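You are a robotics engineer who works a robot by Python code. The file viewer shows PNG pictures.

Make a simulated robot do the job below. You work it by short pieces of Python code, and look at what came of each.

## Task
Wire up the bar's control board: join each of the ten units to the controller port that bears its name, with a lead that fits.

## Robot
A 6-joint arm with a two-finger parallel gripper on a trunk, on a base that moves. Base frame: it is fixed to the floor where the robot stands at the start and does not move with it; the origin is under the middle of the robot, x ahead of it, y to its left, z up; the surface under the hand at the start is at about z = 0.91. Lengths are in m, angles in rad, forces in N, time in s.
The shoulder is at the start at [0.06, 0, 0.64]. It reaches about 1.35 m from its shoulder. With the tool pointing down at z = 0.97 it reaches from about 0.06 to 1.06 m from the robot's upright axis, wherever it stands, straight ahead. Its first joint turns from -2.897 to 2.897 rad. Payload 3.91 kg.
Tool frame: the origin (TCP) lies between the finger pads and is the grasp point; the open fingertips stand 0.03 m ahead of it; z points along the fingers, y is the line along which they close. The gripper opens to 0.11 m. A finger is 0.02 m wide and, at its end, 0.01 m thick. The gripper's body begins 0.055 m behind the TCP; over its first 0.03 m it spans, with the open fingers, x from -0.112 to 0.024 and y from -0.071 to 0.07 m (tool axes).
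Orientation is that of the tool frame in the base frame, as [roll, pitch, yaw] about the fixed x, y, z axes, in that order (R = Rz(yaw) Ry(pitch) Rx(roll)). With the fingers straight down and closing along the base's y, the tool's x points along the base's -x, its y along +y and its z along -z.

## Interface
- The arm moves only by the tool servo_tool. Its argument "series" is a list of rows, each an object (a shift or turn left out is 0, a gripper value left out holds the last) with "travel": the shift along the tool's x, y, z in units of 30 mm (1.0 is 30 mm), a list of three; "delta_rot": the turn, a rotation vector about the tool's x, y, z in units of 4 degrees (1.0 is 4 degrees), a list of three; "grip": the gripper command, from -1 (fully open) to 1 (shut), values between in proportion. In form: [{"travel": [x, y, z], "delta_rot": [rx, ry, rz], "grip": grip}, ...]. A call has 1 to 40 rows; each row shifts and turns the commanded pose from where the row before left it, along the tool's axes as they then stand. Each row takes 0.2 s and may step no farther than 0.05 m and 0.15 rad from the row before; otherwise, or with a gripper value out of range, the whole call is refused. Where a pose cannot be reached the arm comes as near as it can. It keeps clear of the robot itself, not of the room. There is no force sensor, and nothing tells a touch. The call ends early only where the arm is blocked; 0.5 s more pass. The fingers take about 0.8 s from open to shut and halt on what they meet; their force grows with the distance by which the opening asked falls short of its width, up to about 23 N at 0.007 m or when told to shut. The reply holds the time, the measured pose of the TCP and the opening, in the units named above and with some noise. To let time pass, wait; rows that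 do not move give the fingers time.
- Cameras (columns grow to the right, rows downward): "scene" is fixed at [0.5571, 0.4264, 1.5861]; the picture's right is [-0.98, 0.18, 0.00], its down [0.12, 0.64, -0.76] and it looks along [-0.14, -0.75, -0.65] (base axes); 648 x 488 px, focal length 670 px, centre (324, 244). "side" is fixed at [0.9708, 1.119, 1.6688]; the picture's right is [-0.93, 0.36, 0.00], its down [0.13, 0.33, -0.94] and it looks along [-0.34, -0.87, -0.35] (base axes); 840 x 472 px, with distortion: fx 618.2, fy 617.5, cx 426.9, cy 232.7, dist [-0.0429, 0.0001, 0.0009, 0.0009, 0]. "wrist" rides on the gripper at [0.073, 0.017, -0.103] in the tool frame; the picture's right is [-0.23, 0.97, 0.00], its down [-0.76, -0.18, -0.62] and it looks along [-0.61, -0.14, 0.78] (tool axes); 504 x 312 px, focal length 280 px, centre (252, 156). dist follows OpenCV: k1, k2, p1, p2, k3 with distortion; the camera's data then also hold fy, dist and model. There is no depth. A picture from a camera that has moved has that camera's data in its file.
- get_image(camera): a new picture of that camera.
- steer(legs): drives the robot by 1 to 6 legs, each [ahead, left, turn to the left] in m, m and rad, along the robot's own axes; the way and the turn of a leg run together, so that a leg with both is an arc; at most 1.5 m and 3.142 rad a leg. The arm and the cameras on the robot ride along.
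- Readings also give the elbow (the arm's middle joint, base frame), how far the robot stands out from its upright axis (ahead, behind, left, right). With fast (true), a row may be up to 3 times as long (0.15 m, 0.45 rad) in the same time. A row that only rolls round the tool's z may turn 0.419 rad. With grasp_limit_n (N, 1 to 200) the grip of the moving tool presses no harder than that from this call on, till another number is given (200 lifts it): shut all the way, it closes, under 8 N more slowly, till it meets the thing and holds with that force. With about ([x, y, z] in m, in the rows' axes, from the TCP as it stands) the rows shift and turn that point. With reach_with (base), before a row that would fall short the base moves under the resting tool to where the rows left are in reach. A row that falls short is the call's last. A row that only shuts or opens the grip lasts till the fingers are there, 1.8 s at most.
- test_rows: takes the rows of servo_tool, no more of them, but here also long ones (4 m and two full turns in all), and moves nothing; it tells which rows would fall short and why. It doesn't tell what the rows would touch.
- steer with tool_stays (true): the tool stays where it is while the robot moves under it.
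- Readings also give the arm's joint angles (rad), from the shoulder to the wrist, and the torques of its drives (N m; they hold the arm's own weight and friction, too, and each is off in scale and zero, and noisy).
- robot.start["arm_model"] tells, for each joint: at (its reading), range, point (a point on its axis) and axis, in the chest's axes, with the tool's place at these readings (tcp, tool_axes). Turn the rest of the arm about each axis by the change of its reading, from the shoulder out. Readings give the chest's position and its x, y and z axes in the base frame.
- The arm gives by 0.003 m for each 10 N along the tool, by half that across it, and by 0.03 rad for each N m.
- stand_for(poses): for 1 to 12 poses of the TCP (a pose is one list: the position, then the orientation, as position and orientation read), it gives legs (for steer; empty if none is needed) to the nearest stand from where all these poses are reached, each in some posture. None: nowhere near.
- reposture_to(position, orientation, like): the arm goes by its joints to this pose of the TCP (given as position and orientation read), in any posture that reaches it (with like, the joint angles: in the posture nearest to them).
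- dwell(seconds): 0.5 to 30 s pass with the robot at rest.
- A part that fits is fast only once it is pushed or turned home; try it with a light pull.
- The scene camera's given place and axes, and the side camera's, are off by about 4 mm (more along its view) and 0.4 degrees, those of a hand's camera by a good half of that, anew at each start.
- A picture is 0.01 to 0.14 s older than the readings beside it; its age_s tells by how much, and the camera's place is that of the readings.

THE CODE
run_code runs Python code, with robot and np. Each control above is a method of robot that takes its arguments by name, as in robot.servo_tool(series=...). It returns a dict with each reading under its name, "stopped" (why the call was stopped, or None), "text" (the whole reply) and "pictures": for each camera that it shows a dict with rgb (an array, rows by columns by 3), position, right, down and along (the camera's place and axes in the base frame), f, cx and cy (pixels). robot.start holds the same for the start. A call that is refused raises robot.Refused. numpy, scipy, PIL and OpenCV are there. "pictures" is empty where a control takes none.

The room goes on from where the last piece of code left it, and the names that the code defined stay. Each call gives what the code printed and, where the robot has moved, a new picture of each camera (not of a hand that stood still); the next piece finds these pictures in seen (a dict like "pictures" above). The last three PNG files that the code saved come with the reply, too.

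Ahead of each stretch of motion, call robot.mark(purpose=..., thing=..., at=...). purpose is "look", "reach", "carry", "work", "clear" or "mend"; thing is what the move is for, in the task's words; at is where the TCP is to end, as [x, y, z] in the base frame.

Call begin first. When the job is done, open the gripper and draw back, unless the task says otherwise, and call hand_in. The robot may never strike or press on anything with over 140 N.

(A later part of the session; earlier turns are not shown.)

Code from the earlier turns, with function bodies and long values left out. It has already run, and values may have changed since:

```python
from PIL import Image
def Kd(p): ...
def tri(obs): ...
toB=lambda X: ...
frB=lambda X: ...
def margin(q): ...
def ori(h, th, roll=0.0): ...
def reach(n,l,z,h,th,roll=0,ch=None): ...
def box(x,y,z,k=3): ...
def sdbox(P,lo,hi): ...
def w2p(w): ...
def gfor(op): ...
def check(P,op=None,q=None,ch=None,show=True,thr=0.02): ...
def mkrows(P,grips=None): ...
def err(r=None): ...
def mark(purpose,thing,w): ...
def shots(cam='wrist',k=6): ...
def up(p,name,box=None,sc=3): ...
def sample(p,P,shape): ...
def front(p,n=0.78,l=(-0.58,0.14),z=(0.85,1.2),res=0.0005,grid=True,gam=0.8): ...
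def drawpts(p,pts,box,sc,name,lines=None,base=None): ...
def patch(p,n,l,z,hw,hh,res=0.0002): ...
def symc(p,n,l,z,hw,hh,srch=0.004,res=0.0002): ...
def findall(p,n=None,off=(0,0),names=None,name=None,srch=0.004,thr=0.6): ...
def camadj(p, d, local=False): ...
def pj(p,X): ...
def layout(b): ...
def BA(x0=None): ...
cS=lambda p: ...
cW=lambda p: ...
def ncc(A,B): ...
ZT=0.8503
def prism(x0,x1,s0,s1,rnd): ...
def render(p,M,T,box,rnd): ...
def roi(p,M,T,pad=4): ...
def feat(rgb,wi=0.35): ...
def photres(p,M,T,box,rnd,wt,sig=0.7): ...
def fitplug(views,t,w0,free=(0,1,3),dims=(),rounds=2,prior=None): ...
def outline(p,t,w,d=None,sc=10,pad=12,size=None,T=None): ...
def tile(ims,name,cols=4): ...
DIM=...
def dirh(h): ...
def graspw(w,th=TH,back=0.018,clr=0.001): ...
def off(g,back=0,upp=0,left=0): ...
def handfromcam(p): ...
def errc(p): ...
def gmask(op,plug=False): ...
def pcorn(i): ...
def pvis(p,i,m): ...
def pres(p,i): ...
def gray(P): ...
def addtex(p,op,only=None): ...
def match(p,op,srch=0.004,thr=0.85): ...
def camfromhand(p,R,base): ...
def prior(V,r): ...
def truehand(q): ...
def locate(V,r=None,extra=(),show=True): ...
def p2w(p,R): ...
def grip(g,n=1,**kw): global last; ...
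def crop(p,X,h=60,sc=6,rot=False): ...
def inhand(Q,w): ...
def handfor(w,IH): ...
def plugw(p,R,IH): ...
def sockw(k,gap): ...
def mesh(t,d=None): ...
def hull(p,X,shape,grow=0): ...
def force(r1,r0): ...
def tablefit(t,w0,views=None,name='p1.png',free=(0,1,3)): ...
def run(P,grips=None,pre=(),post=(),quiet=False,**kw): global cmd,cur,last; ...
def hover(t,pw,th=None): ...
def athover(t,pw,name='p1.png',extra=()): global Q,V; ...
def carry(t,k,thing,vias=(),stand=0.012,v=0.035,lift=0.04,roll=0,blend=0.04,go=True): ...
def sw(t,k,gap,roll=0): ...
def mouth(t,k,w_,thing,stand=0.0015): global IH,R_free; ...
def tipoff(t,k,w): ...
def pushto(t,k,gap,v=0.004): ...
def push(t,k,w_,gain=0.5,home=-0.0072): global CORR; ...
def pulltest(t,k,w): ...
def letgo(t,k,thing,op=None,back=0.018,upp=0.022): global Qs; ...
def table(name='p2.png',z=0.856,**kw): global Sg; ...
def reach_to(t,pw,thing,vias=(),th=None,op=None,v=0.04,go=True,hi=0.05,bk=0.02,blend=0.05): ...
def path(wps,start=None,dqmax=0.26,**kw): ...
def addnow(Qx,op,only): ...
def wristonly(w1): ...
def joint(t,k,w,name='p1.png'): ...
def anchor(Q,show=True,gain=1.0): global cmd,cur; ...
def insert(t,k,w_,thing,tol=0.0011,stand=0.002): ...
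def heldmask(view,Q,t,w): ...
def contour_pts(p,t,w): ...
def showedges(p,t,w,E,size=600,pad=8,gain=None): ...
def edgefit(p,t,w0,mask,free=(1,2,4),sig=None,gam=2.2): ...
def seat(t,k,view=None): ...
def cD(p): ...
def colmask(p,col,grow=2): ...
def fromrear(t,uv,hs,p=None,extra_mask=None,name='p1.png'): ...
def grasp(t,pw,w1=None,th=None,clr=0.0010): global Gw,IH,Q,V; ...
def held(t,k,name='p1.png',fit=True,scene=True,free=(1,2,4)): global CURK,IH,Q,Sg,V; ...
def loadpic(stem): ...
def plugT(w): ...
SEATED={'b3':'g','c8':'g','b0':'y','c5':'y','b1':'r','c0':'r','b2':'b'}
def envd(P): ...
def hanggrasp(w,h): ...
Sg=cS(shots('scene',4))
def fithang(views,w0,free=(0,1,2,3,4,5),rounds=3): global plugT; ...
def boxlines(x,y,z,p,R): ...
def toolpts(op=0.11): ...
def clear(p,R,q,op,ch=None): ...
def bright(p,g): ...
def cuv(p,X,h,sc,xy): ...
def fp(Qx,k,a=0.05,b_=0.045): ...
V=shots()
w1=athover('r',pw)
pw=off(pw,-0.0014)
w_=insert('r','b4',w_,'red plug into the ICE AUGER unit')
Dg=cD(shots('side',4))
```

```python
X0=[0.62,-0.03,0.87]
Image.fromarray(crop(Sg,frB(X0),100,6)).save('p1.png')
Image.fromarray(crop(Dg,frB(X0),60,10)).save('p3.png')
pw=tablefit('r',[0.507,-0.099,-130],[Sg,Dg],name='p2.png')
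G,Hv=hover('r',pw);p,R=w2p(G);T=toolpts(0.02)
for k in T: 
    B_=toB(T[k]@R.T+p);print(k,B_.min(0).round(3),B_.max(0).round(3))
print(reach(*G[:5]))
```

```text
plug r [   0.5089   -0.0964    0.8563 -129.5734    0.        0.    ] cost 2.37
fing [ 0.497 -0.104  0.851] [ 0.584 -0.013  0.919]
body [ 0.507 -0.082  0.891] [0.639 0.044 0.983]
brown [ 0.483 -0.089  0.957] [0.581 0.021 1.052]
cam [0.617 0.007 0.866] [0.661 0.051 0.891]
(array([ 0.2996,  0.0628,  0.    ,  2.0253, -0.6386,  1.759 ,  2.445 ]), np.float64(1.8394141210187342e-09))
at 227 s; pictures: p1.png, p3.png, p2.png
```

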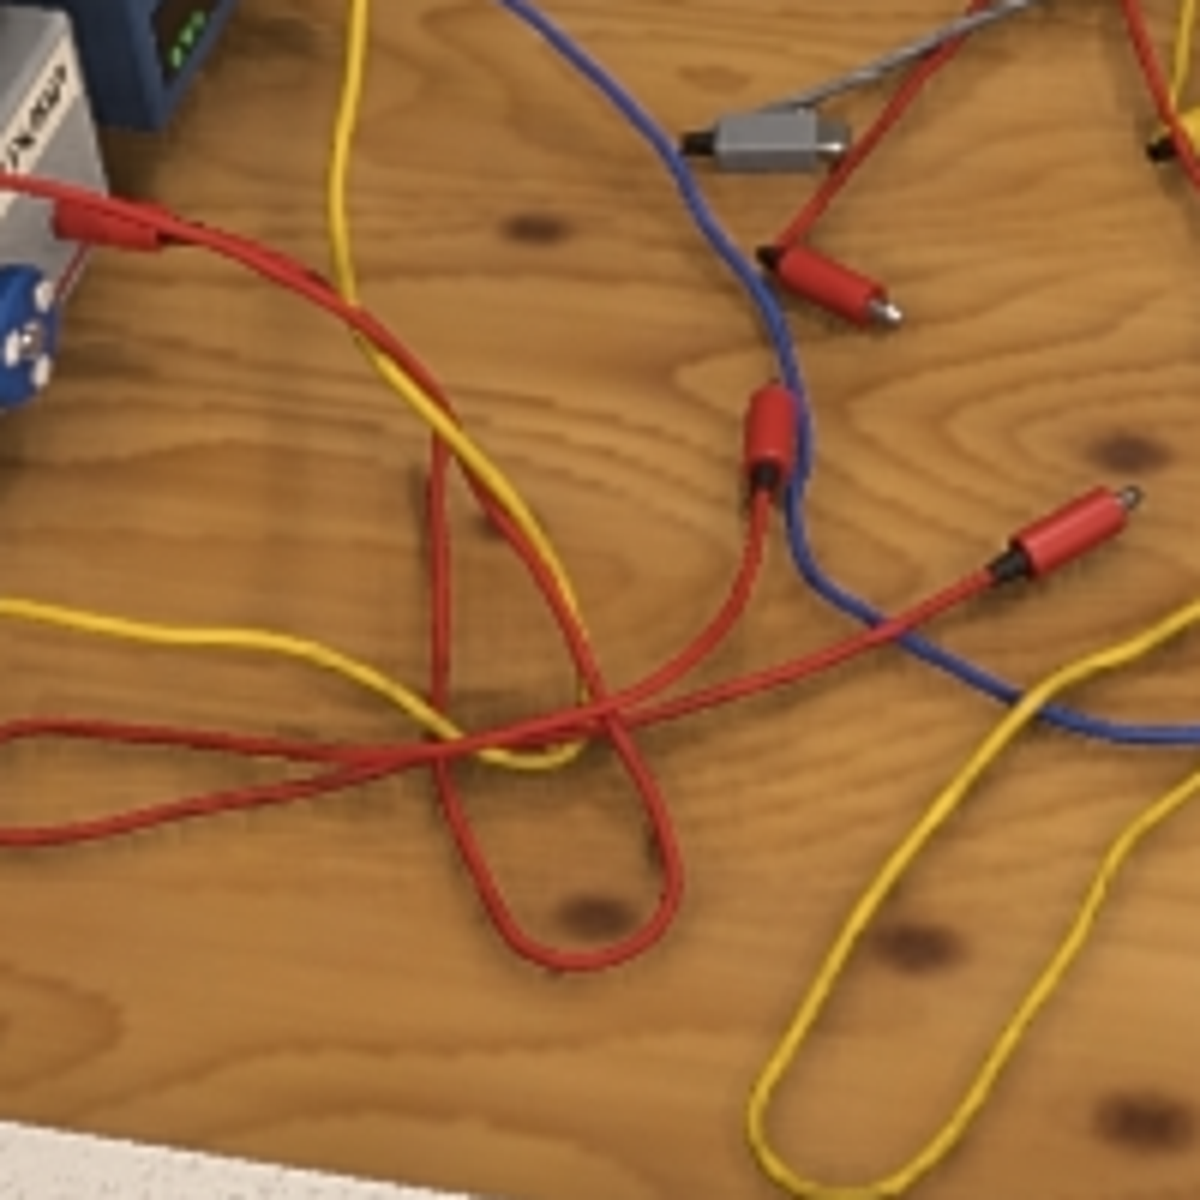

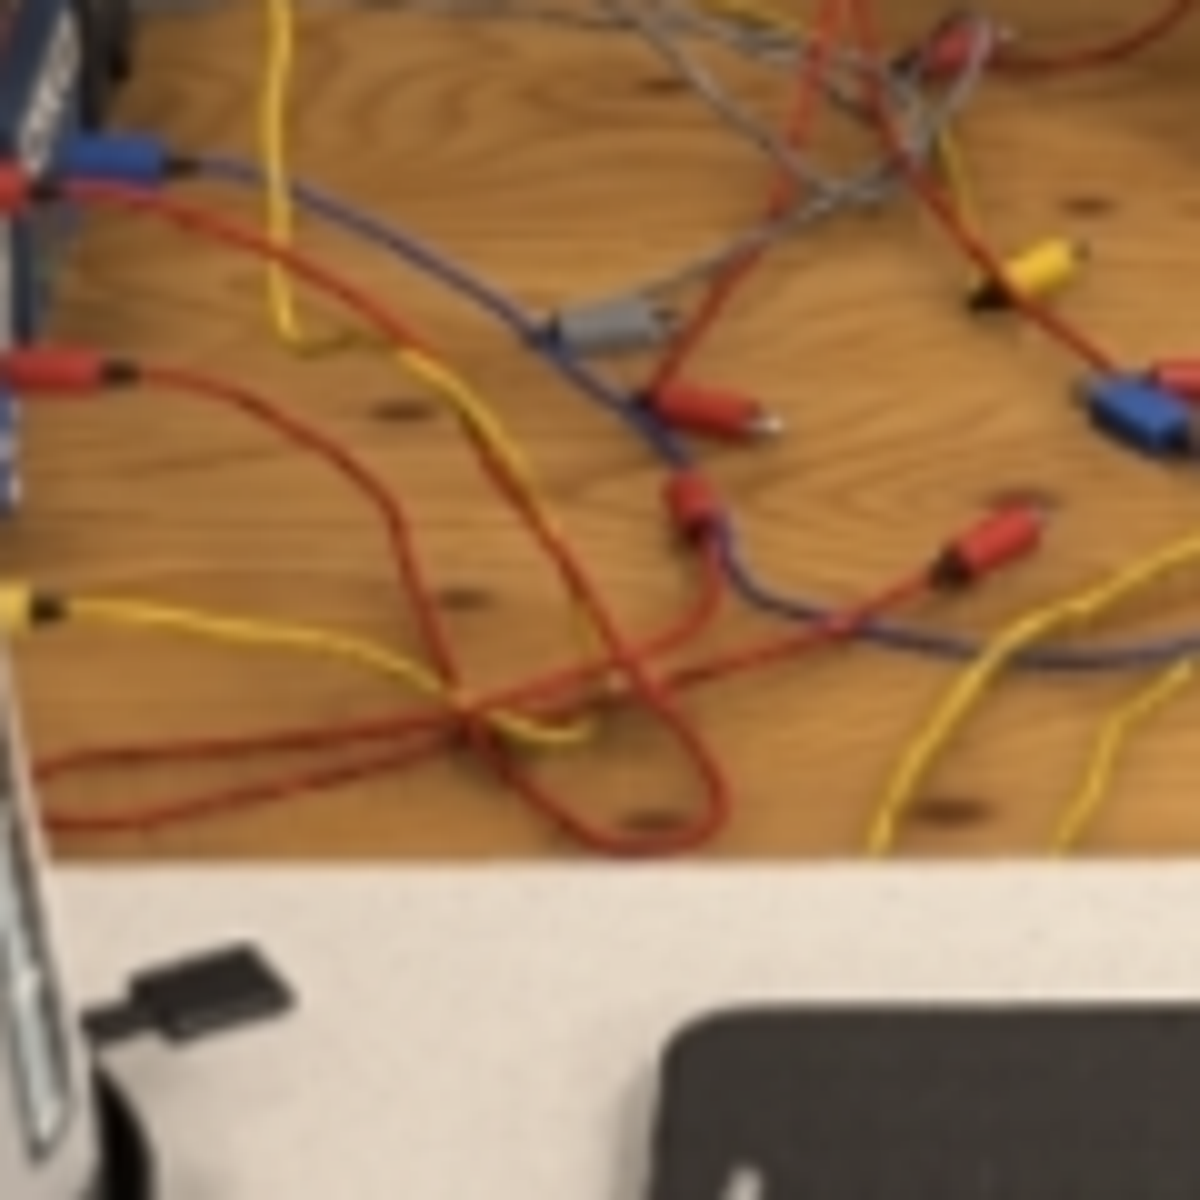

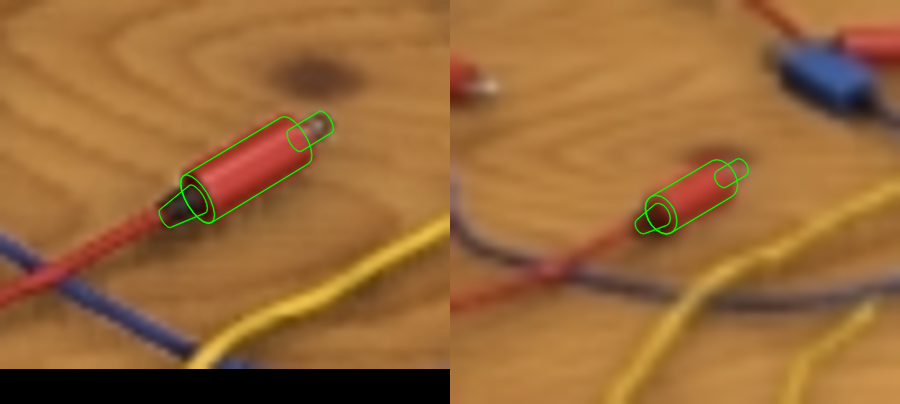

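```python
def simIH(t,th):
    w=np.array([0.5,-0.1,ZT+DIM[t]['H']/2+0.0012,0,0.3,0]);G=graspw(w,th);p,R=w2p(G);o,Rp=plugT(w);return (R.T@(o-p),R.T@Rp)
for th in (53.5,51,49,47):
    ih=simIH('r',th);A=handfor(sockw('c1',-0.001),ih);q,e=reach(*A[:5]);c=clear(*w2p(A),q,0.012)
    G=graspw(pw,th);p,R=w2p(G);cz=toB(toolpts(0.02)['cam']@R.T+p)[:,2].min()
    print(th,'cam z %.4f'%cz,{k:round(float(v),4) for k,v in c.items() if v<0.02})
for nm,a,b_ in [('cross1',(600,708),(620,668)),('cross2',(442,750),(468,715))]:
    X,e=tri([(Sg,cuv(Sg,X0,100,6,a)),(Dg,cuv(Dg,X0,60,10,b_))]);print(nm,toB(X),e)
```

```text
53.5 cam z 0.8656 {('fing', 'board'): 0.0051, ('brown', 'board'): 0.0161, ('brown', 'knobs'): 0.0036}
51 cam z 0.8731 {('fing', 'board'): 0.0044, ('brown', 'board'): 0.0099, ('brown', 'knobs'): -0.001}
49 cam z 0.8788 {('fing', 'board'): 0.0038, ('brown', 'board'): 0.0049, ('brown', 'knobs'): -0.0059}
47 cam z 0.8838 {('fing', 'board'): 0.0033, ('brown', 'board'): -0.0, ('brown', 'knobs'): -0.0058}
cross1 [ 0.6132 -0.001   0.8671] [array([-0.2, -0.1]), array([0.1, 0.1])]
cross2 [0.6503 0.0115 0.86  ] [array([-1.1, -0.8]), array([0.6, 0.4])]
at 227 s; pictures: none, as the robot has not moved
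```

```python
vias=[[0.64,-0.48,1.02,0,50,0],[0.53,-0.25,1.03,-75,45,0]]
P=reach_to('r',pw,'',vias=vias,op=0.022,hi=0.06,bk=0.0,go=False)
cz=[toB(toolpts(0.02)['cam']@w2p(w)[1].T+w2p(w)[0]) for w in P];print([np.r_[c.mean(0)[:2],c[:,2].min()].round(3).tolist() for c in cz[::2]])
reach_to('r',pw,'red plug for the LEMON PUMP port',vias=vias,op=0.022,hi=0.06,bk=0.0)
w1=athover('r',pw)
Image.fromarray(V['rgb'][::-1,::-1]).resize((1260,780),Image.BICUBIC).save('p3.png')
```

```text
rows 26 jmargin 0.17 dq 0.26 q [ 0.29  0.06  0.    1.99 -0.64  1.79  2.43] {('brown', 'wall'): (0.0178, 0)}
[[0.577, -0.486, 0.941], [0.529, -0.47, 0.987], [0.489, -0.41, 1.02], [0.483, -0.337, 1.024], [0.484, -0.28, 1.028], [0.488, -0.229, 1.031], [0.497, -0.172, 1.034], [0.511, -0.12, 1.037], [0.54, -0.072, 1.021], [0.575, -0.03, 0.998], [0.608, 0.003, 0.974], [0.637, 0.03, 0.946], [0.643, 0.035, 0.894]]
rows 26 jmargin 0.17 dq 0.26 q [ 0.29  0.06  0.    1.99 -0.64  1.79  2.43] {('brown', 'wall'): (0.0178, 0)}
t 232.5 cur [   0.537    -0.0623    0.8952 -129.5734   53.5       0.    ] err mm [-1.4  0.4 -1.6] deg [-0.48  0.07  0.17] op 0.0197
locate: no features
wrist fit: along 4.0 left -0.0 mm, heading -131.6 (-2.0) cost 2.33 | hand-cmd [-2.   0.6 -1.2]
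at 232 s; pictures: scene, wrist, side, p1.png, p3.png
```

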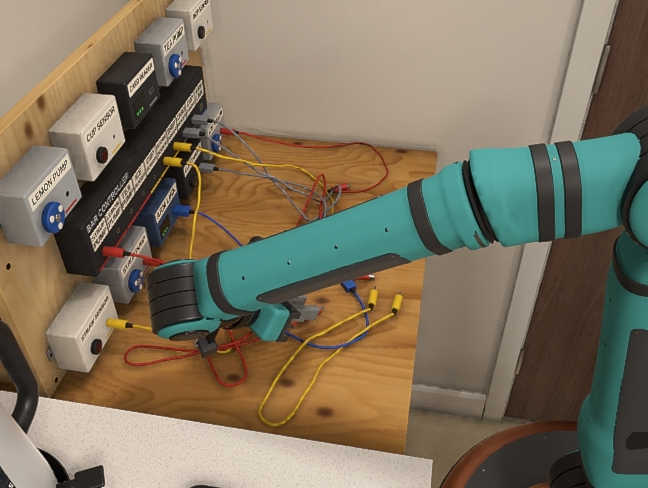

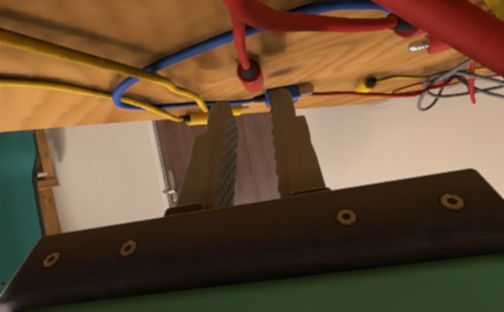

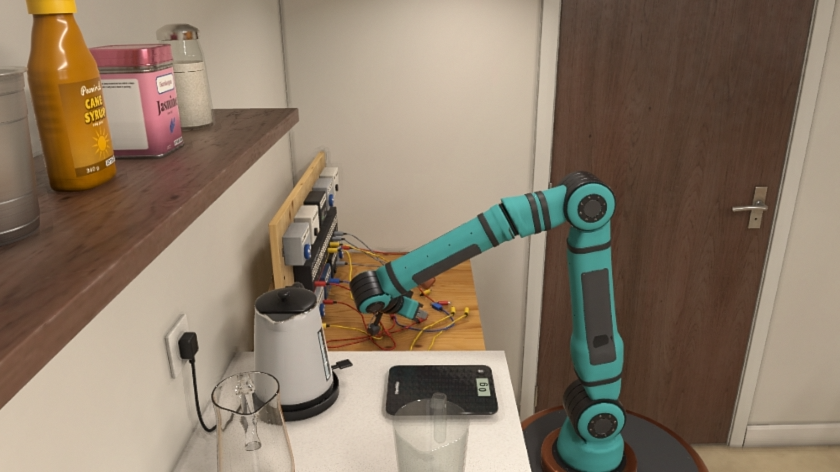

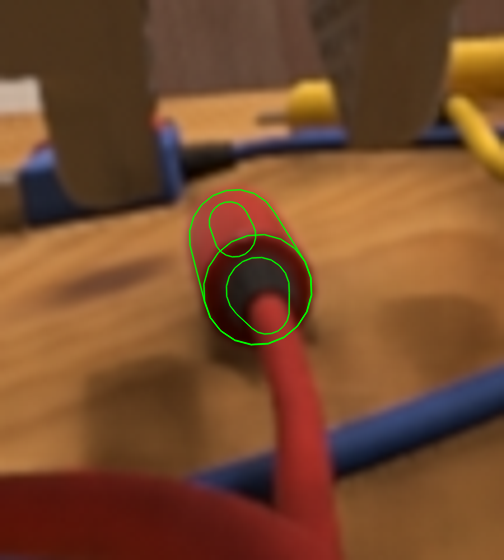

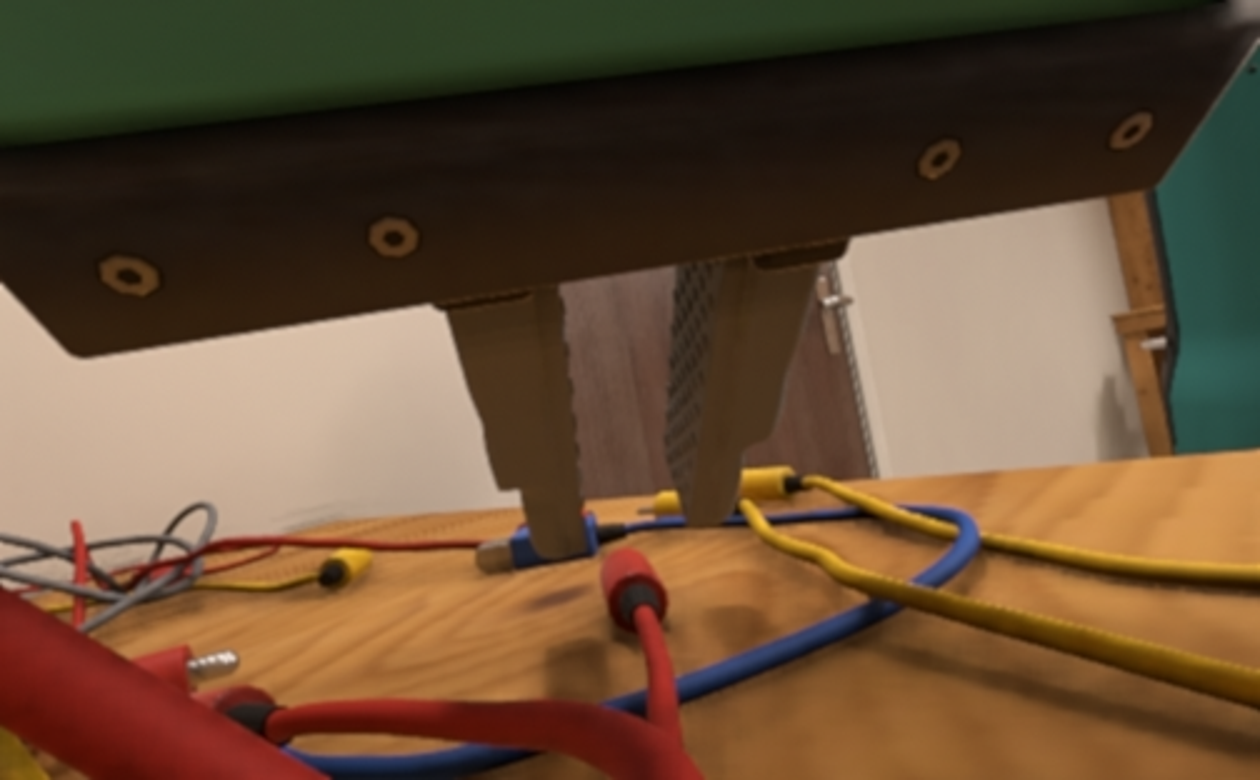

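```python
pw=off(pw,-0.0008)
grasp('r',pw,w1)
vias=[[0.58,-0.075,1.02,-85,53.3,0],[0.655,-0.068,1.035,-15,53.2,0]]
P=carry('r','c1','',vias=vias,lift=0.07,go=False)
carry('r','c1','red plug for the LEMON PUMP port',vias=vias,lift=0.07)
w_=held('r','c1')
table()
Image.fromarray(V['rgb'][::-1,::-1]).resize((1260,780),Image.BICUBIC).save('p3.png')
```

```text
height corr 0.0 mm
rows 4 jmargin 0.21 dq 0.01 q [ 0.31  0.07  0.    2.02 -0.63  1.77  2.45] {}
t 234.1 cur [   0.5323   -0.0698    0.8772 -130.9758   53.5       0.    ] err mm [ 0.9  0.  -0.4] deg [ 0.28 -0.18 -0.17] op 0.0116
locate: no features
in hand [-0.0057  0.0006  0.0408] opening 0.0116
rows 24 jmargin 0.16 dq 0.26 q [ 0.53 -0.12  0.    1.94  0.34  0.41 -0.41] {}
rows 24 jmargin 0.16 dq 0.26 q [ 0.53 -0.12  0.    1.94  0.34  0.41 -0.41] {}
t 239.8 cur [ 0.7308 -0.0659  1.0159  0.     53.2     0.    ] err mm [-1.1 -1.   0. ] deg [ 0.33  0.14 -0.34] op 0.0116
locate: 25 feats, med 0.32 px, shift from readings [-0.3 -0.8 -0.1] [ 0.06  0.14 -0.09]
shading fit [ 0.   -0.01  0.51  0.    0.7   0.  ] cost 0.70
edge fit    [0.   0.02 0.79 0.   1.68 0.  ] {'front': 9, 'rear': 3, 'rel': 16} 0.23
edge fit    [0.   0.13 0.58 0.   0.78 0.  ] {'front': 9, 'rear': 5, 'rel': 15} 0.53
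gap of body 21.6 mm; tip off socket l,z [-1.25  0.68] yaw,pitch,roll [-0.16  0.68  0.33] | hand-cmd [-0.6 -1.3  0.1]
at 241 s; pictures: scene, wrist, side, p1.png, p2.png, p3.png
```

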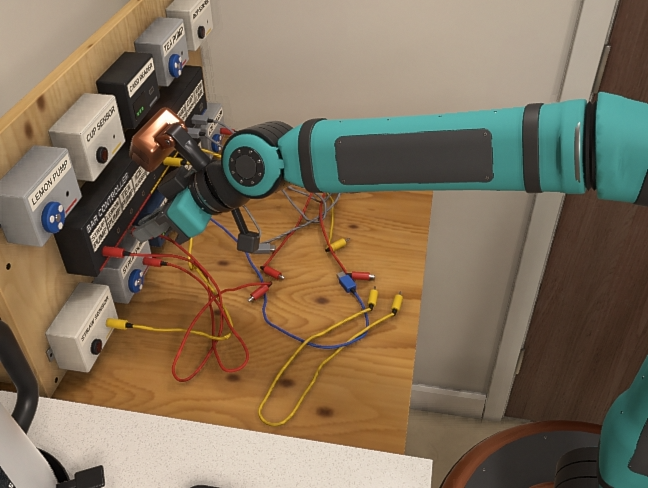

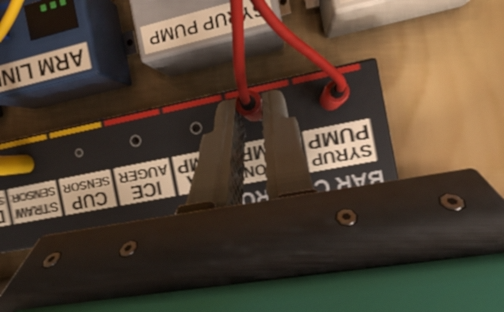

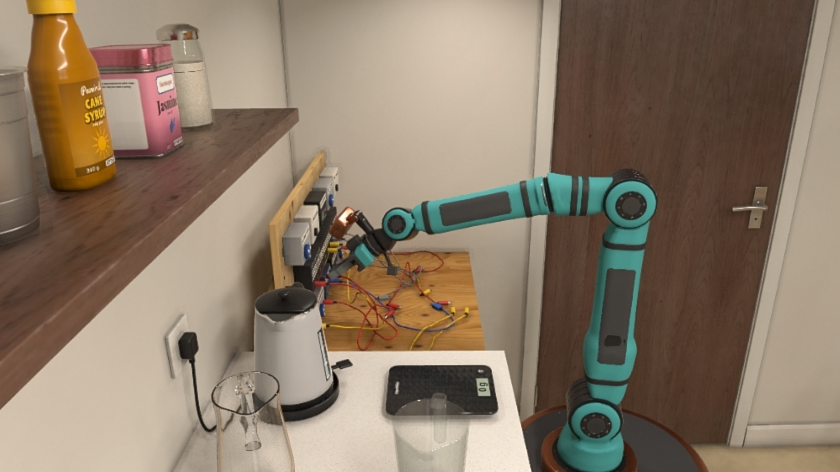

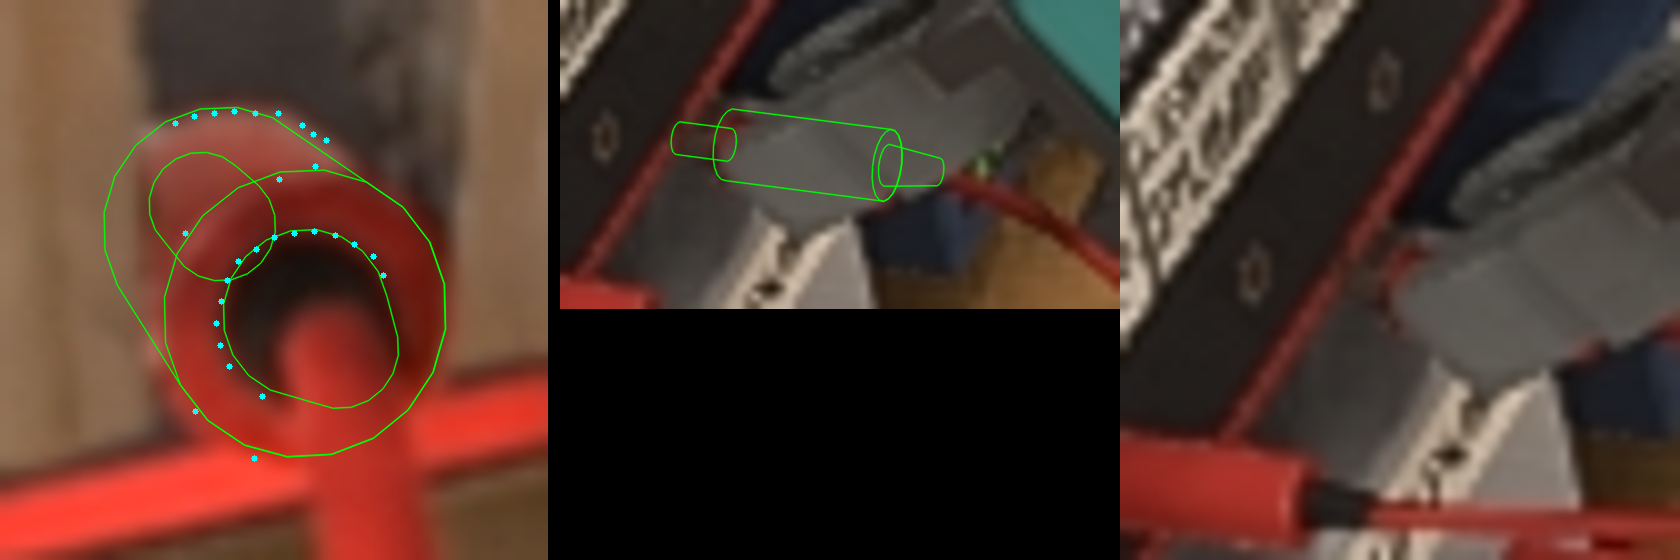

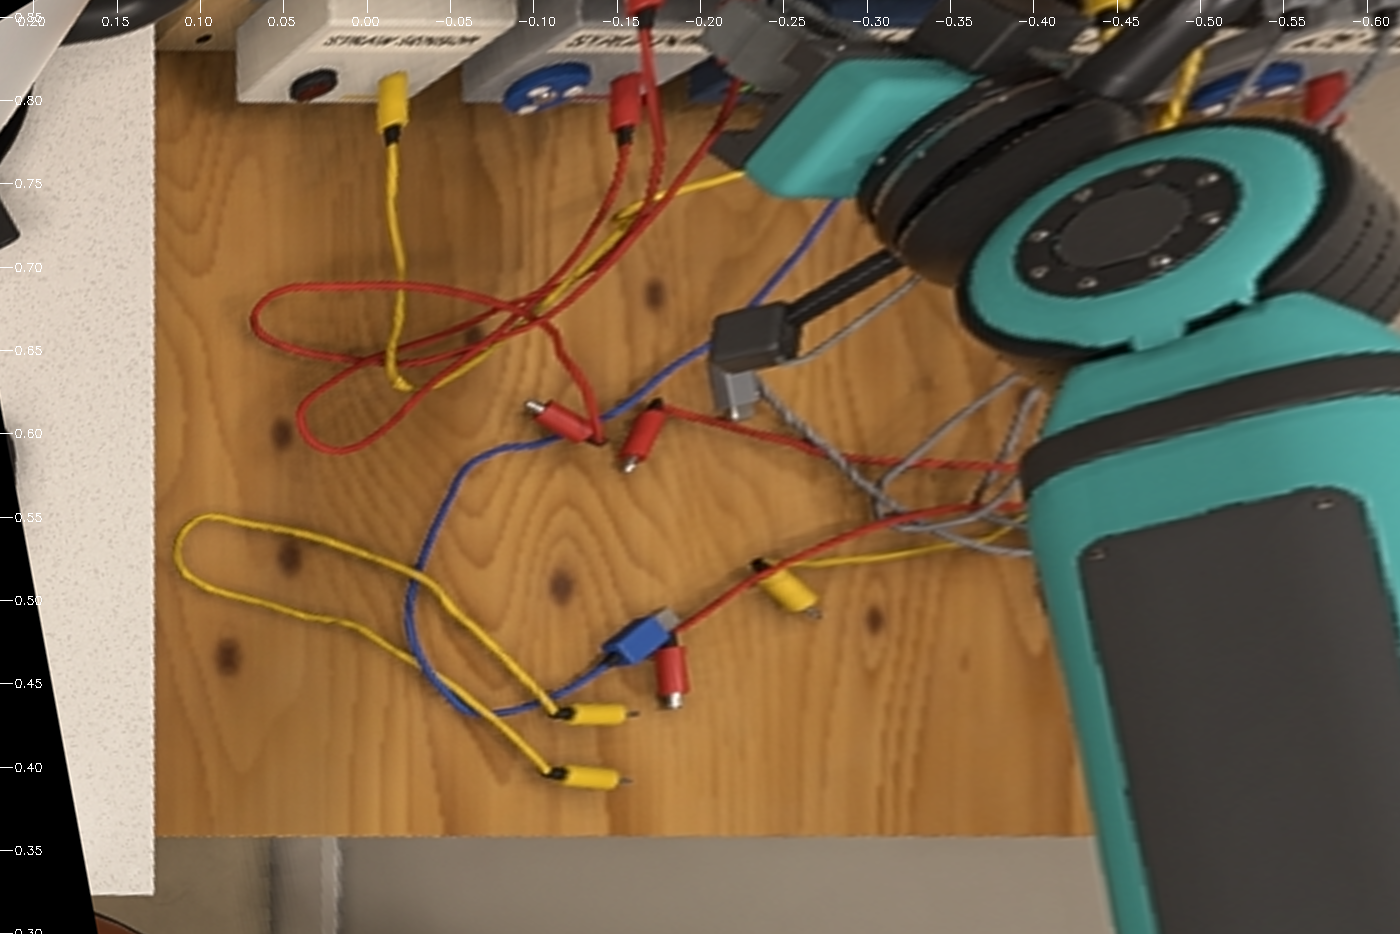

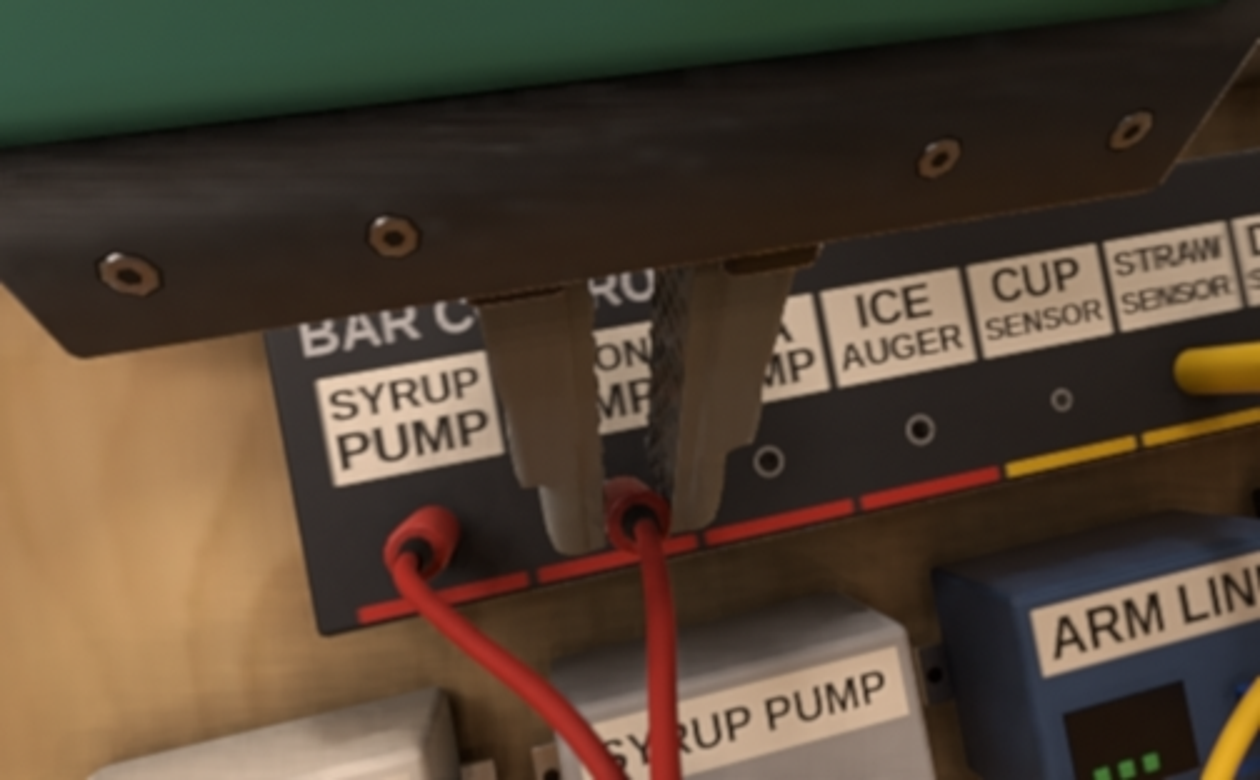

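```python
w_[2]-=0.00035;w_[4]-=0.6
w_=insert('r','c1',w_,'red plug into the LEMON PUMP port')
Sg=cS(shots('scene',4));Image.fromarray(crop(Sg,frB([0.77,-0.09,1.1]),50,10)).save('p2.png')
```

```text
rows 4 jmargin 0.63 dq 0.01 q [ 0.53 -0.1   0.    1.93  0.33  0.41 -0.4 ] {}
t 242.0 cur [ 0.7408 -0.0659  1.0159 -0.0011 53.017  -0.    ] err mm [0.3 0.1 0.4] deg [-0.09  0.08  0.31] op 0.0116
locate: 21 feats, med 0.39 px, shift from readings [-0.1 -0.4  0.1] [ 0.02  0.05 -0.05]
gap of body 10.8 mm; tip off socket l,z [-0.09  0.23] yaw,pitch,roll [ 0.32  0.03 -0.12] | hand-cmd [ 0.2 -0.3  0.2]
  pushed to 0.0024999999999999996 force [ 6.5  1.3 -0.4]
locate: 21 feats, med 0.39 px, shift from readings [-0.6 -0.3 -0.6] [ 0.05  0.13 -0.02]
gap of body 5.4 mm; tip off socket l,z [0.54 0.01] yaw,pitch,roll [ 0.2  -0.15 -0.04] | hand-cmd [-2.9  0.3  0.2]
  pushed to -0.0072 force [19.1  0.5  2.4]
locate: 20 feats, med 0.47 px, shift from readings [-1.1 -0.3 -1.1] [-0.04  0.16 -0.02]
gap of body -0.4 mm; tip off socket l,z [ 0.39 -0.02] yaw,pitch,roll [ 0.26 -0.62 -0.13] | hand-cmd [-6.6  0.2  0.6]
at 245 s; pictures: scene, wrist, side, p1.png, p2.png
```

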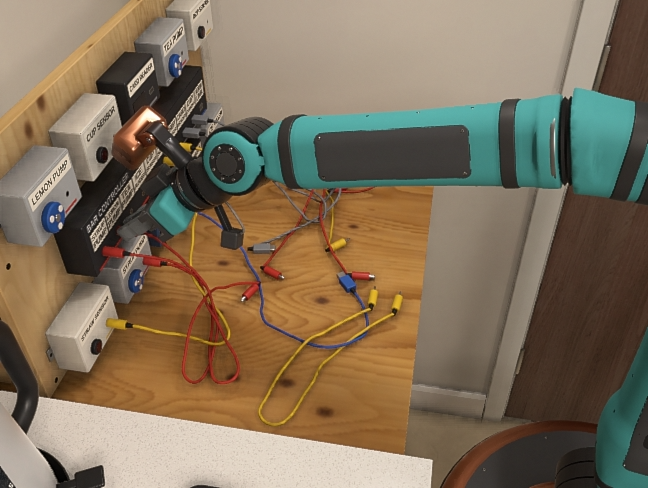

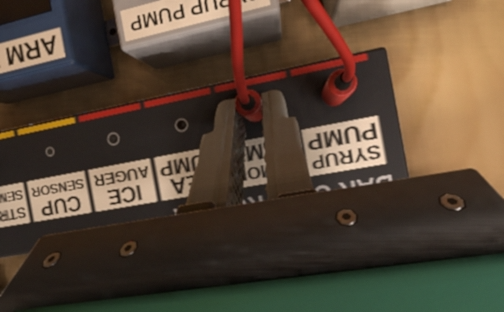

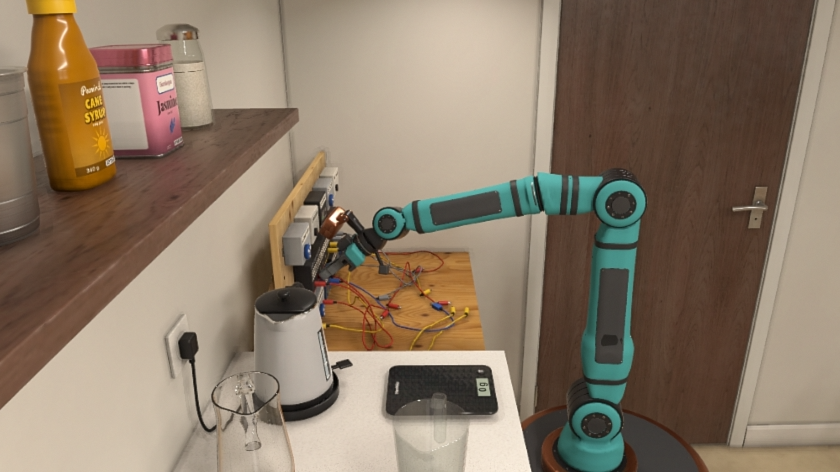

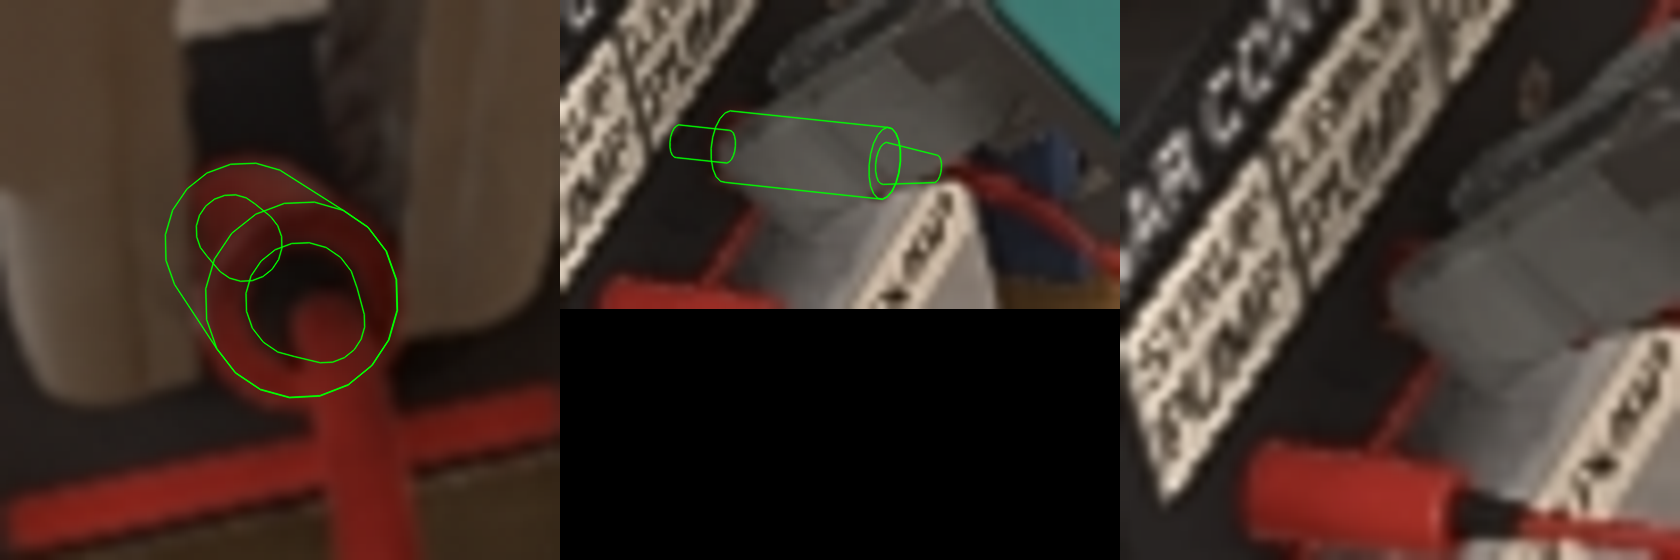

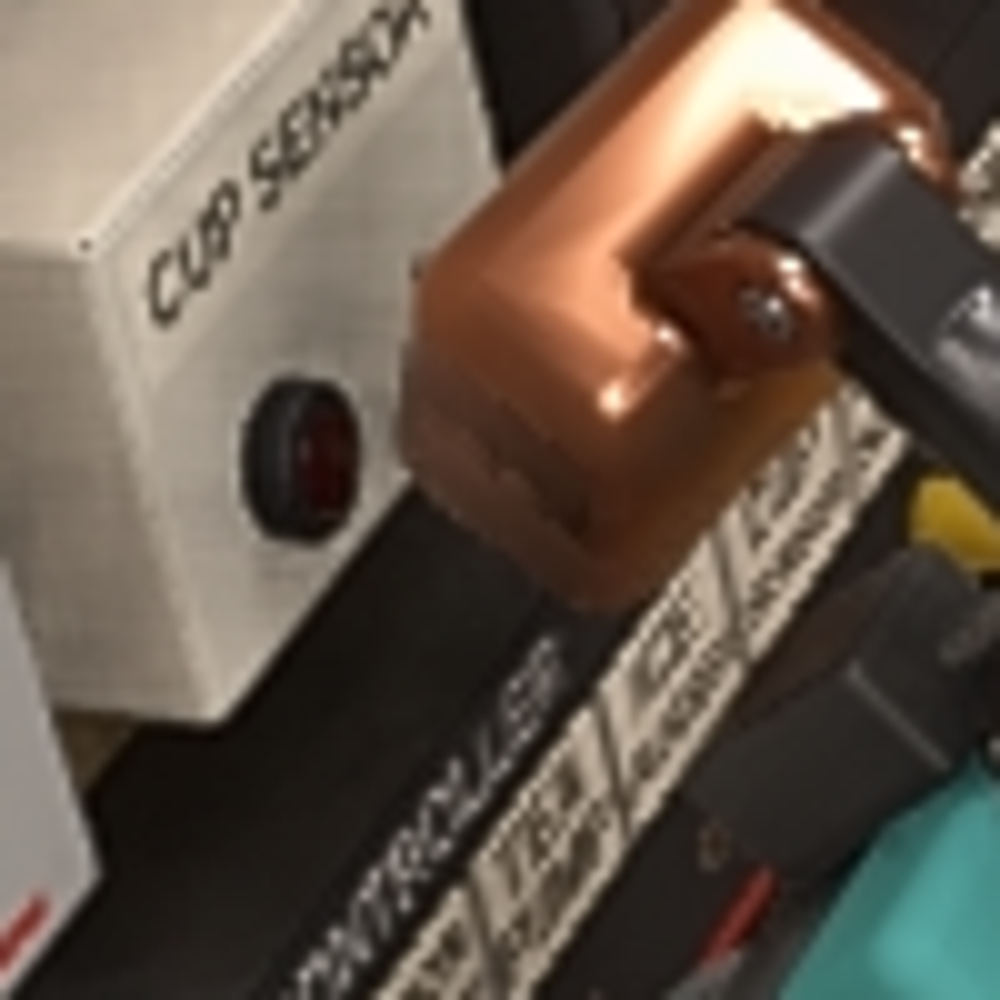

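```python
if pulltest('r','c1',w_):
    letgo('r','c1','red plug in the LEMON PUMP port',op=0.020,back=0.03,upp=0.024);SEATED['c1']='r';CURK=None
table()
Dg=cD(shots('side',4))
X0=[0.60,-0.10,0.87]
tile([crop(Sg,frB(X0),70,6),crop(Dg,frB(X0),42,10)],'p3.png',2)
```

```text
pull: force [-3.5  1.4 -0.7]
locate: 20 feats, med 0.44 px, shift from readings [ 0.3 -0.1  0.2] [0.02 0.02 0.01]
gap of body -0.3 mm; tip off socket l,z [0.33 0.05] yaw,pitch,roll [ 0.25  0.15 -0.06] | hand-cmd [ 1.4  0.2 -0.1]
  came out by 0.06 mm
locate: 24 feats, med 0.34 px, shift from readings [-0.  -0.5 -1.5] [-0.03  0.04  0.01]
seated plug off [ 0.   -0.1   0.57 -0.63  1.49  0.  ] cost 1.44
at 248 s; pictures: scene, wrist, side, p1.png, p2.png, p3.png
```

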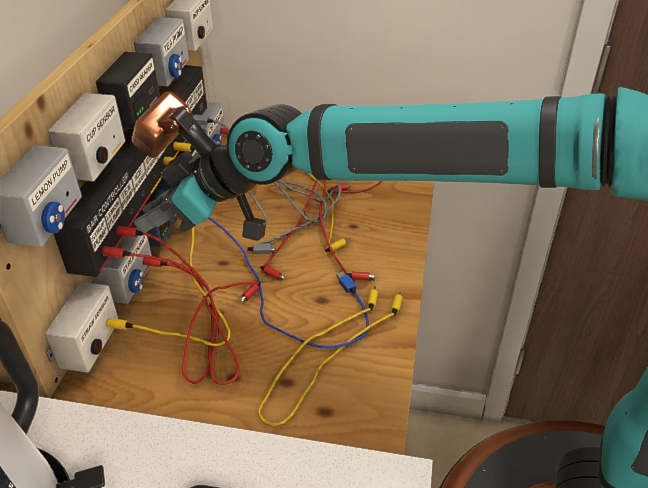

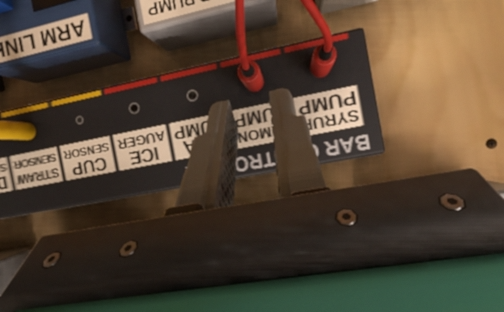

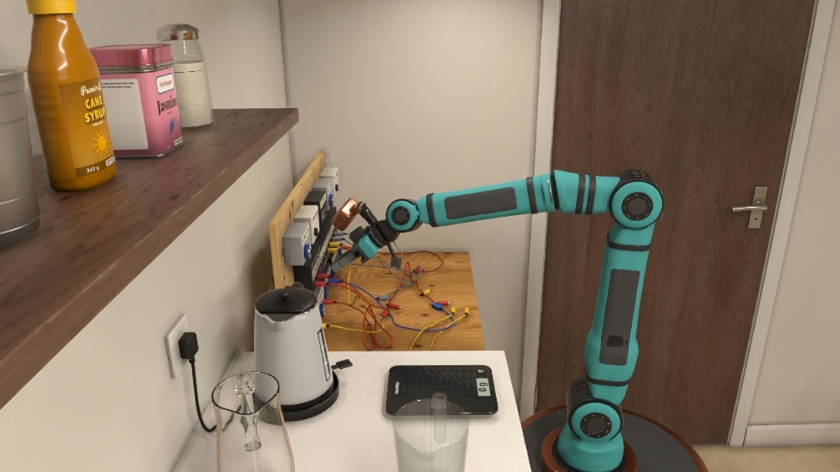

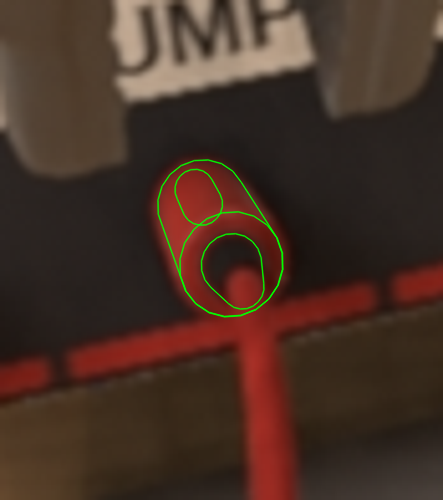

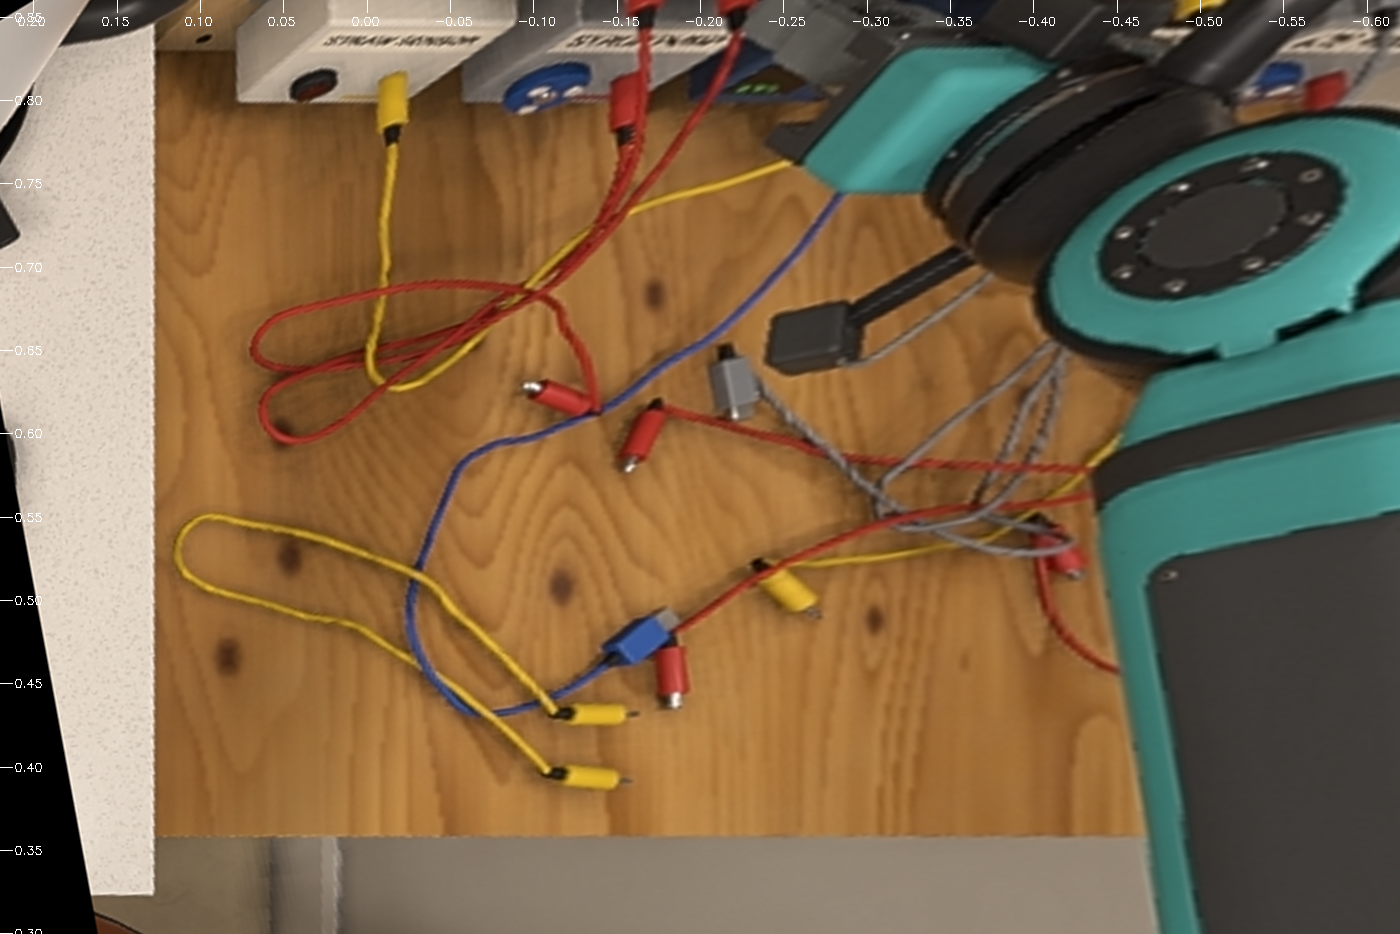

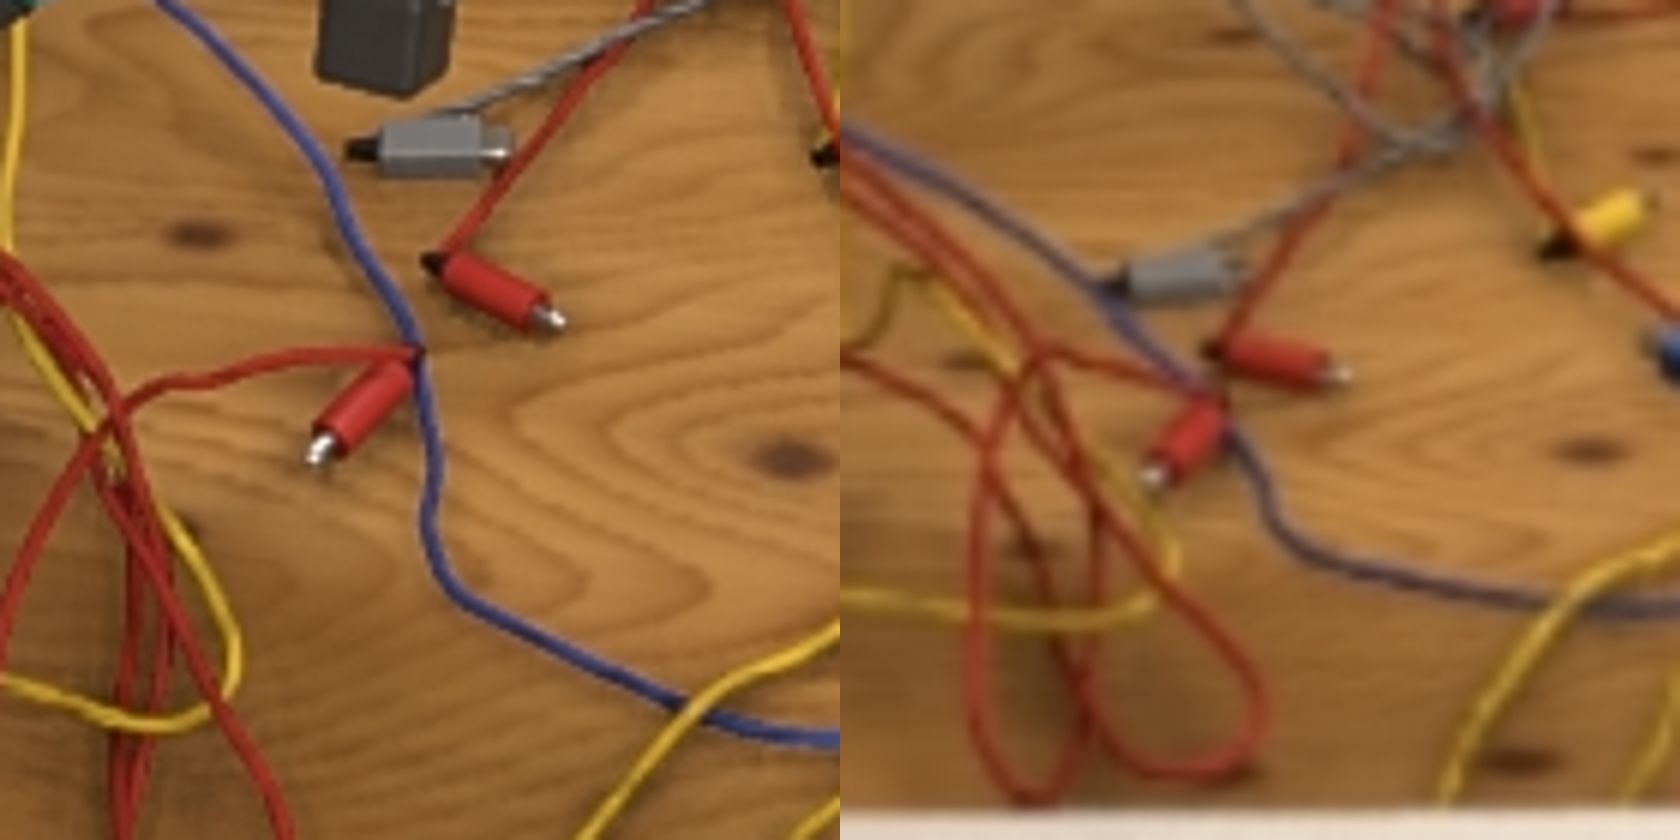

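```python
pw=tablefit('r',[0.623,-0.104,68],[Sg,Dg],name='p1.png')
w6=tablefit('r',pw,[Sg,Dg],name='p2.png',free=(0,1,2,3,4))
def curve3(ptsS,ptsD):
    D_=np.vstack([np.linspace(a,b_,25,endpoint=False) for a,b_ in zip(ptsD,ptsD[1:])]+[ptsD[-1]]);out=[]
    for s in ptsS:
        best=min((np.abs(tri([(Sg,s),(Dg,d)])[1]).sum(),i) for i,d in enumerate(D_));out.append(toB(tri([(Sg,s),(Dg,D_[best[1]])])[0]))
    return np.array(out)
S_=[cuv(Sg,X0,70,6,p) for p in[(410,353),(370,354),(330,354),(290,357),(250,365),(210,380),(165,385),(125,405)]]
D_=[cuv(Dg,X0,42,10,(x-840,y)) for x,y in[(1225,398),(1200,392),(1170,380),(1130,367),(1090,360),(1055,348),(1030,360),(1010,400)]]
C=curve3(S_,D_);print(C.round(4))
d=C-pw[:3];print(np.c_[d@dirh(pw[3]),d@dirh(pw[3]+90),C[:,2]-ZT].round(4))
Image.fromarray(crop(Sg,frB(pw[:3]),36,14)).save('p3.png')
```

```text
plug r [ 0.6266 -0.1015  0.8563 72.2007  0.      0.    ] cost 5.54
plug r [ 0.6258 -0.0992  0.8589 72.7624 -3.732   0.    ] cost 4.72
[[ 0.6124 -0.1314  0.8625]
 [ 0.6199 -0.1213  0.8704]
 [ 0.6265 -0.1101  0.8796]
 [ 0.6329 -0.0984  0.8885]
 [ 0.6386 -0.0853  0.897 ]
 [ 0.6429 -0.0691  0.9066]
 [ 0.649  -0.0559  0.9164]
 [ 0.6542 -0.0429  0.9212]]
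[[-0.0328  0.0044  0.0122]
 [-0.0209  0.0004  0.0201]
 [-0.0082 -0.0025  0.0293]
 [ 0.0049 -0.005   0.0382]
 [ 0.0191 -0.0064  0.0467]
 [ 0.0359 -0.0056  0.0563]
 [ 0.0503 -0.0073  0.0661]
 [ 0.0642 -0.0084  0.0709]]
at 248 s; pictures: p1.png, p2.png, p3.png
```

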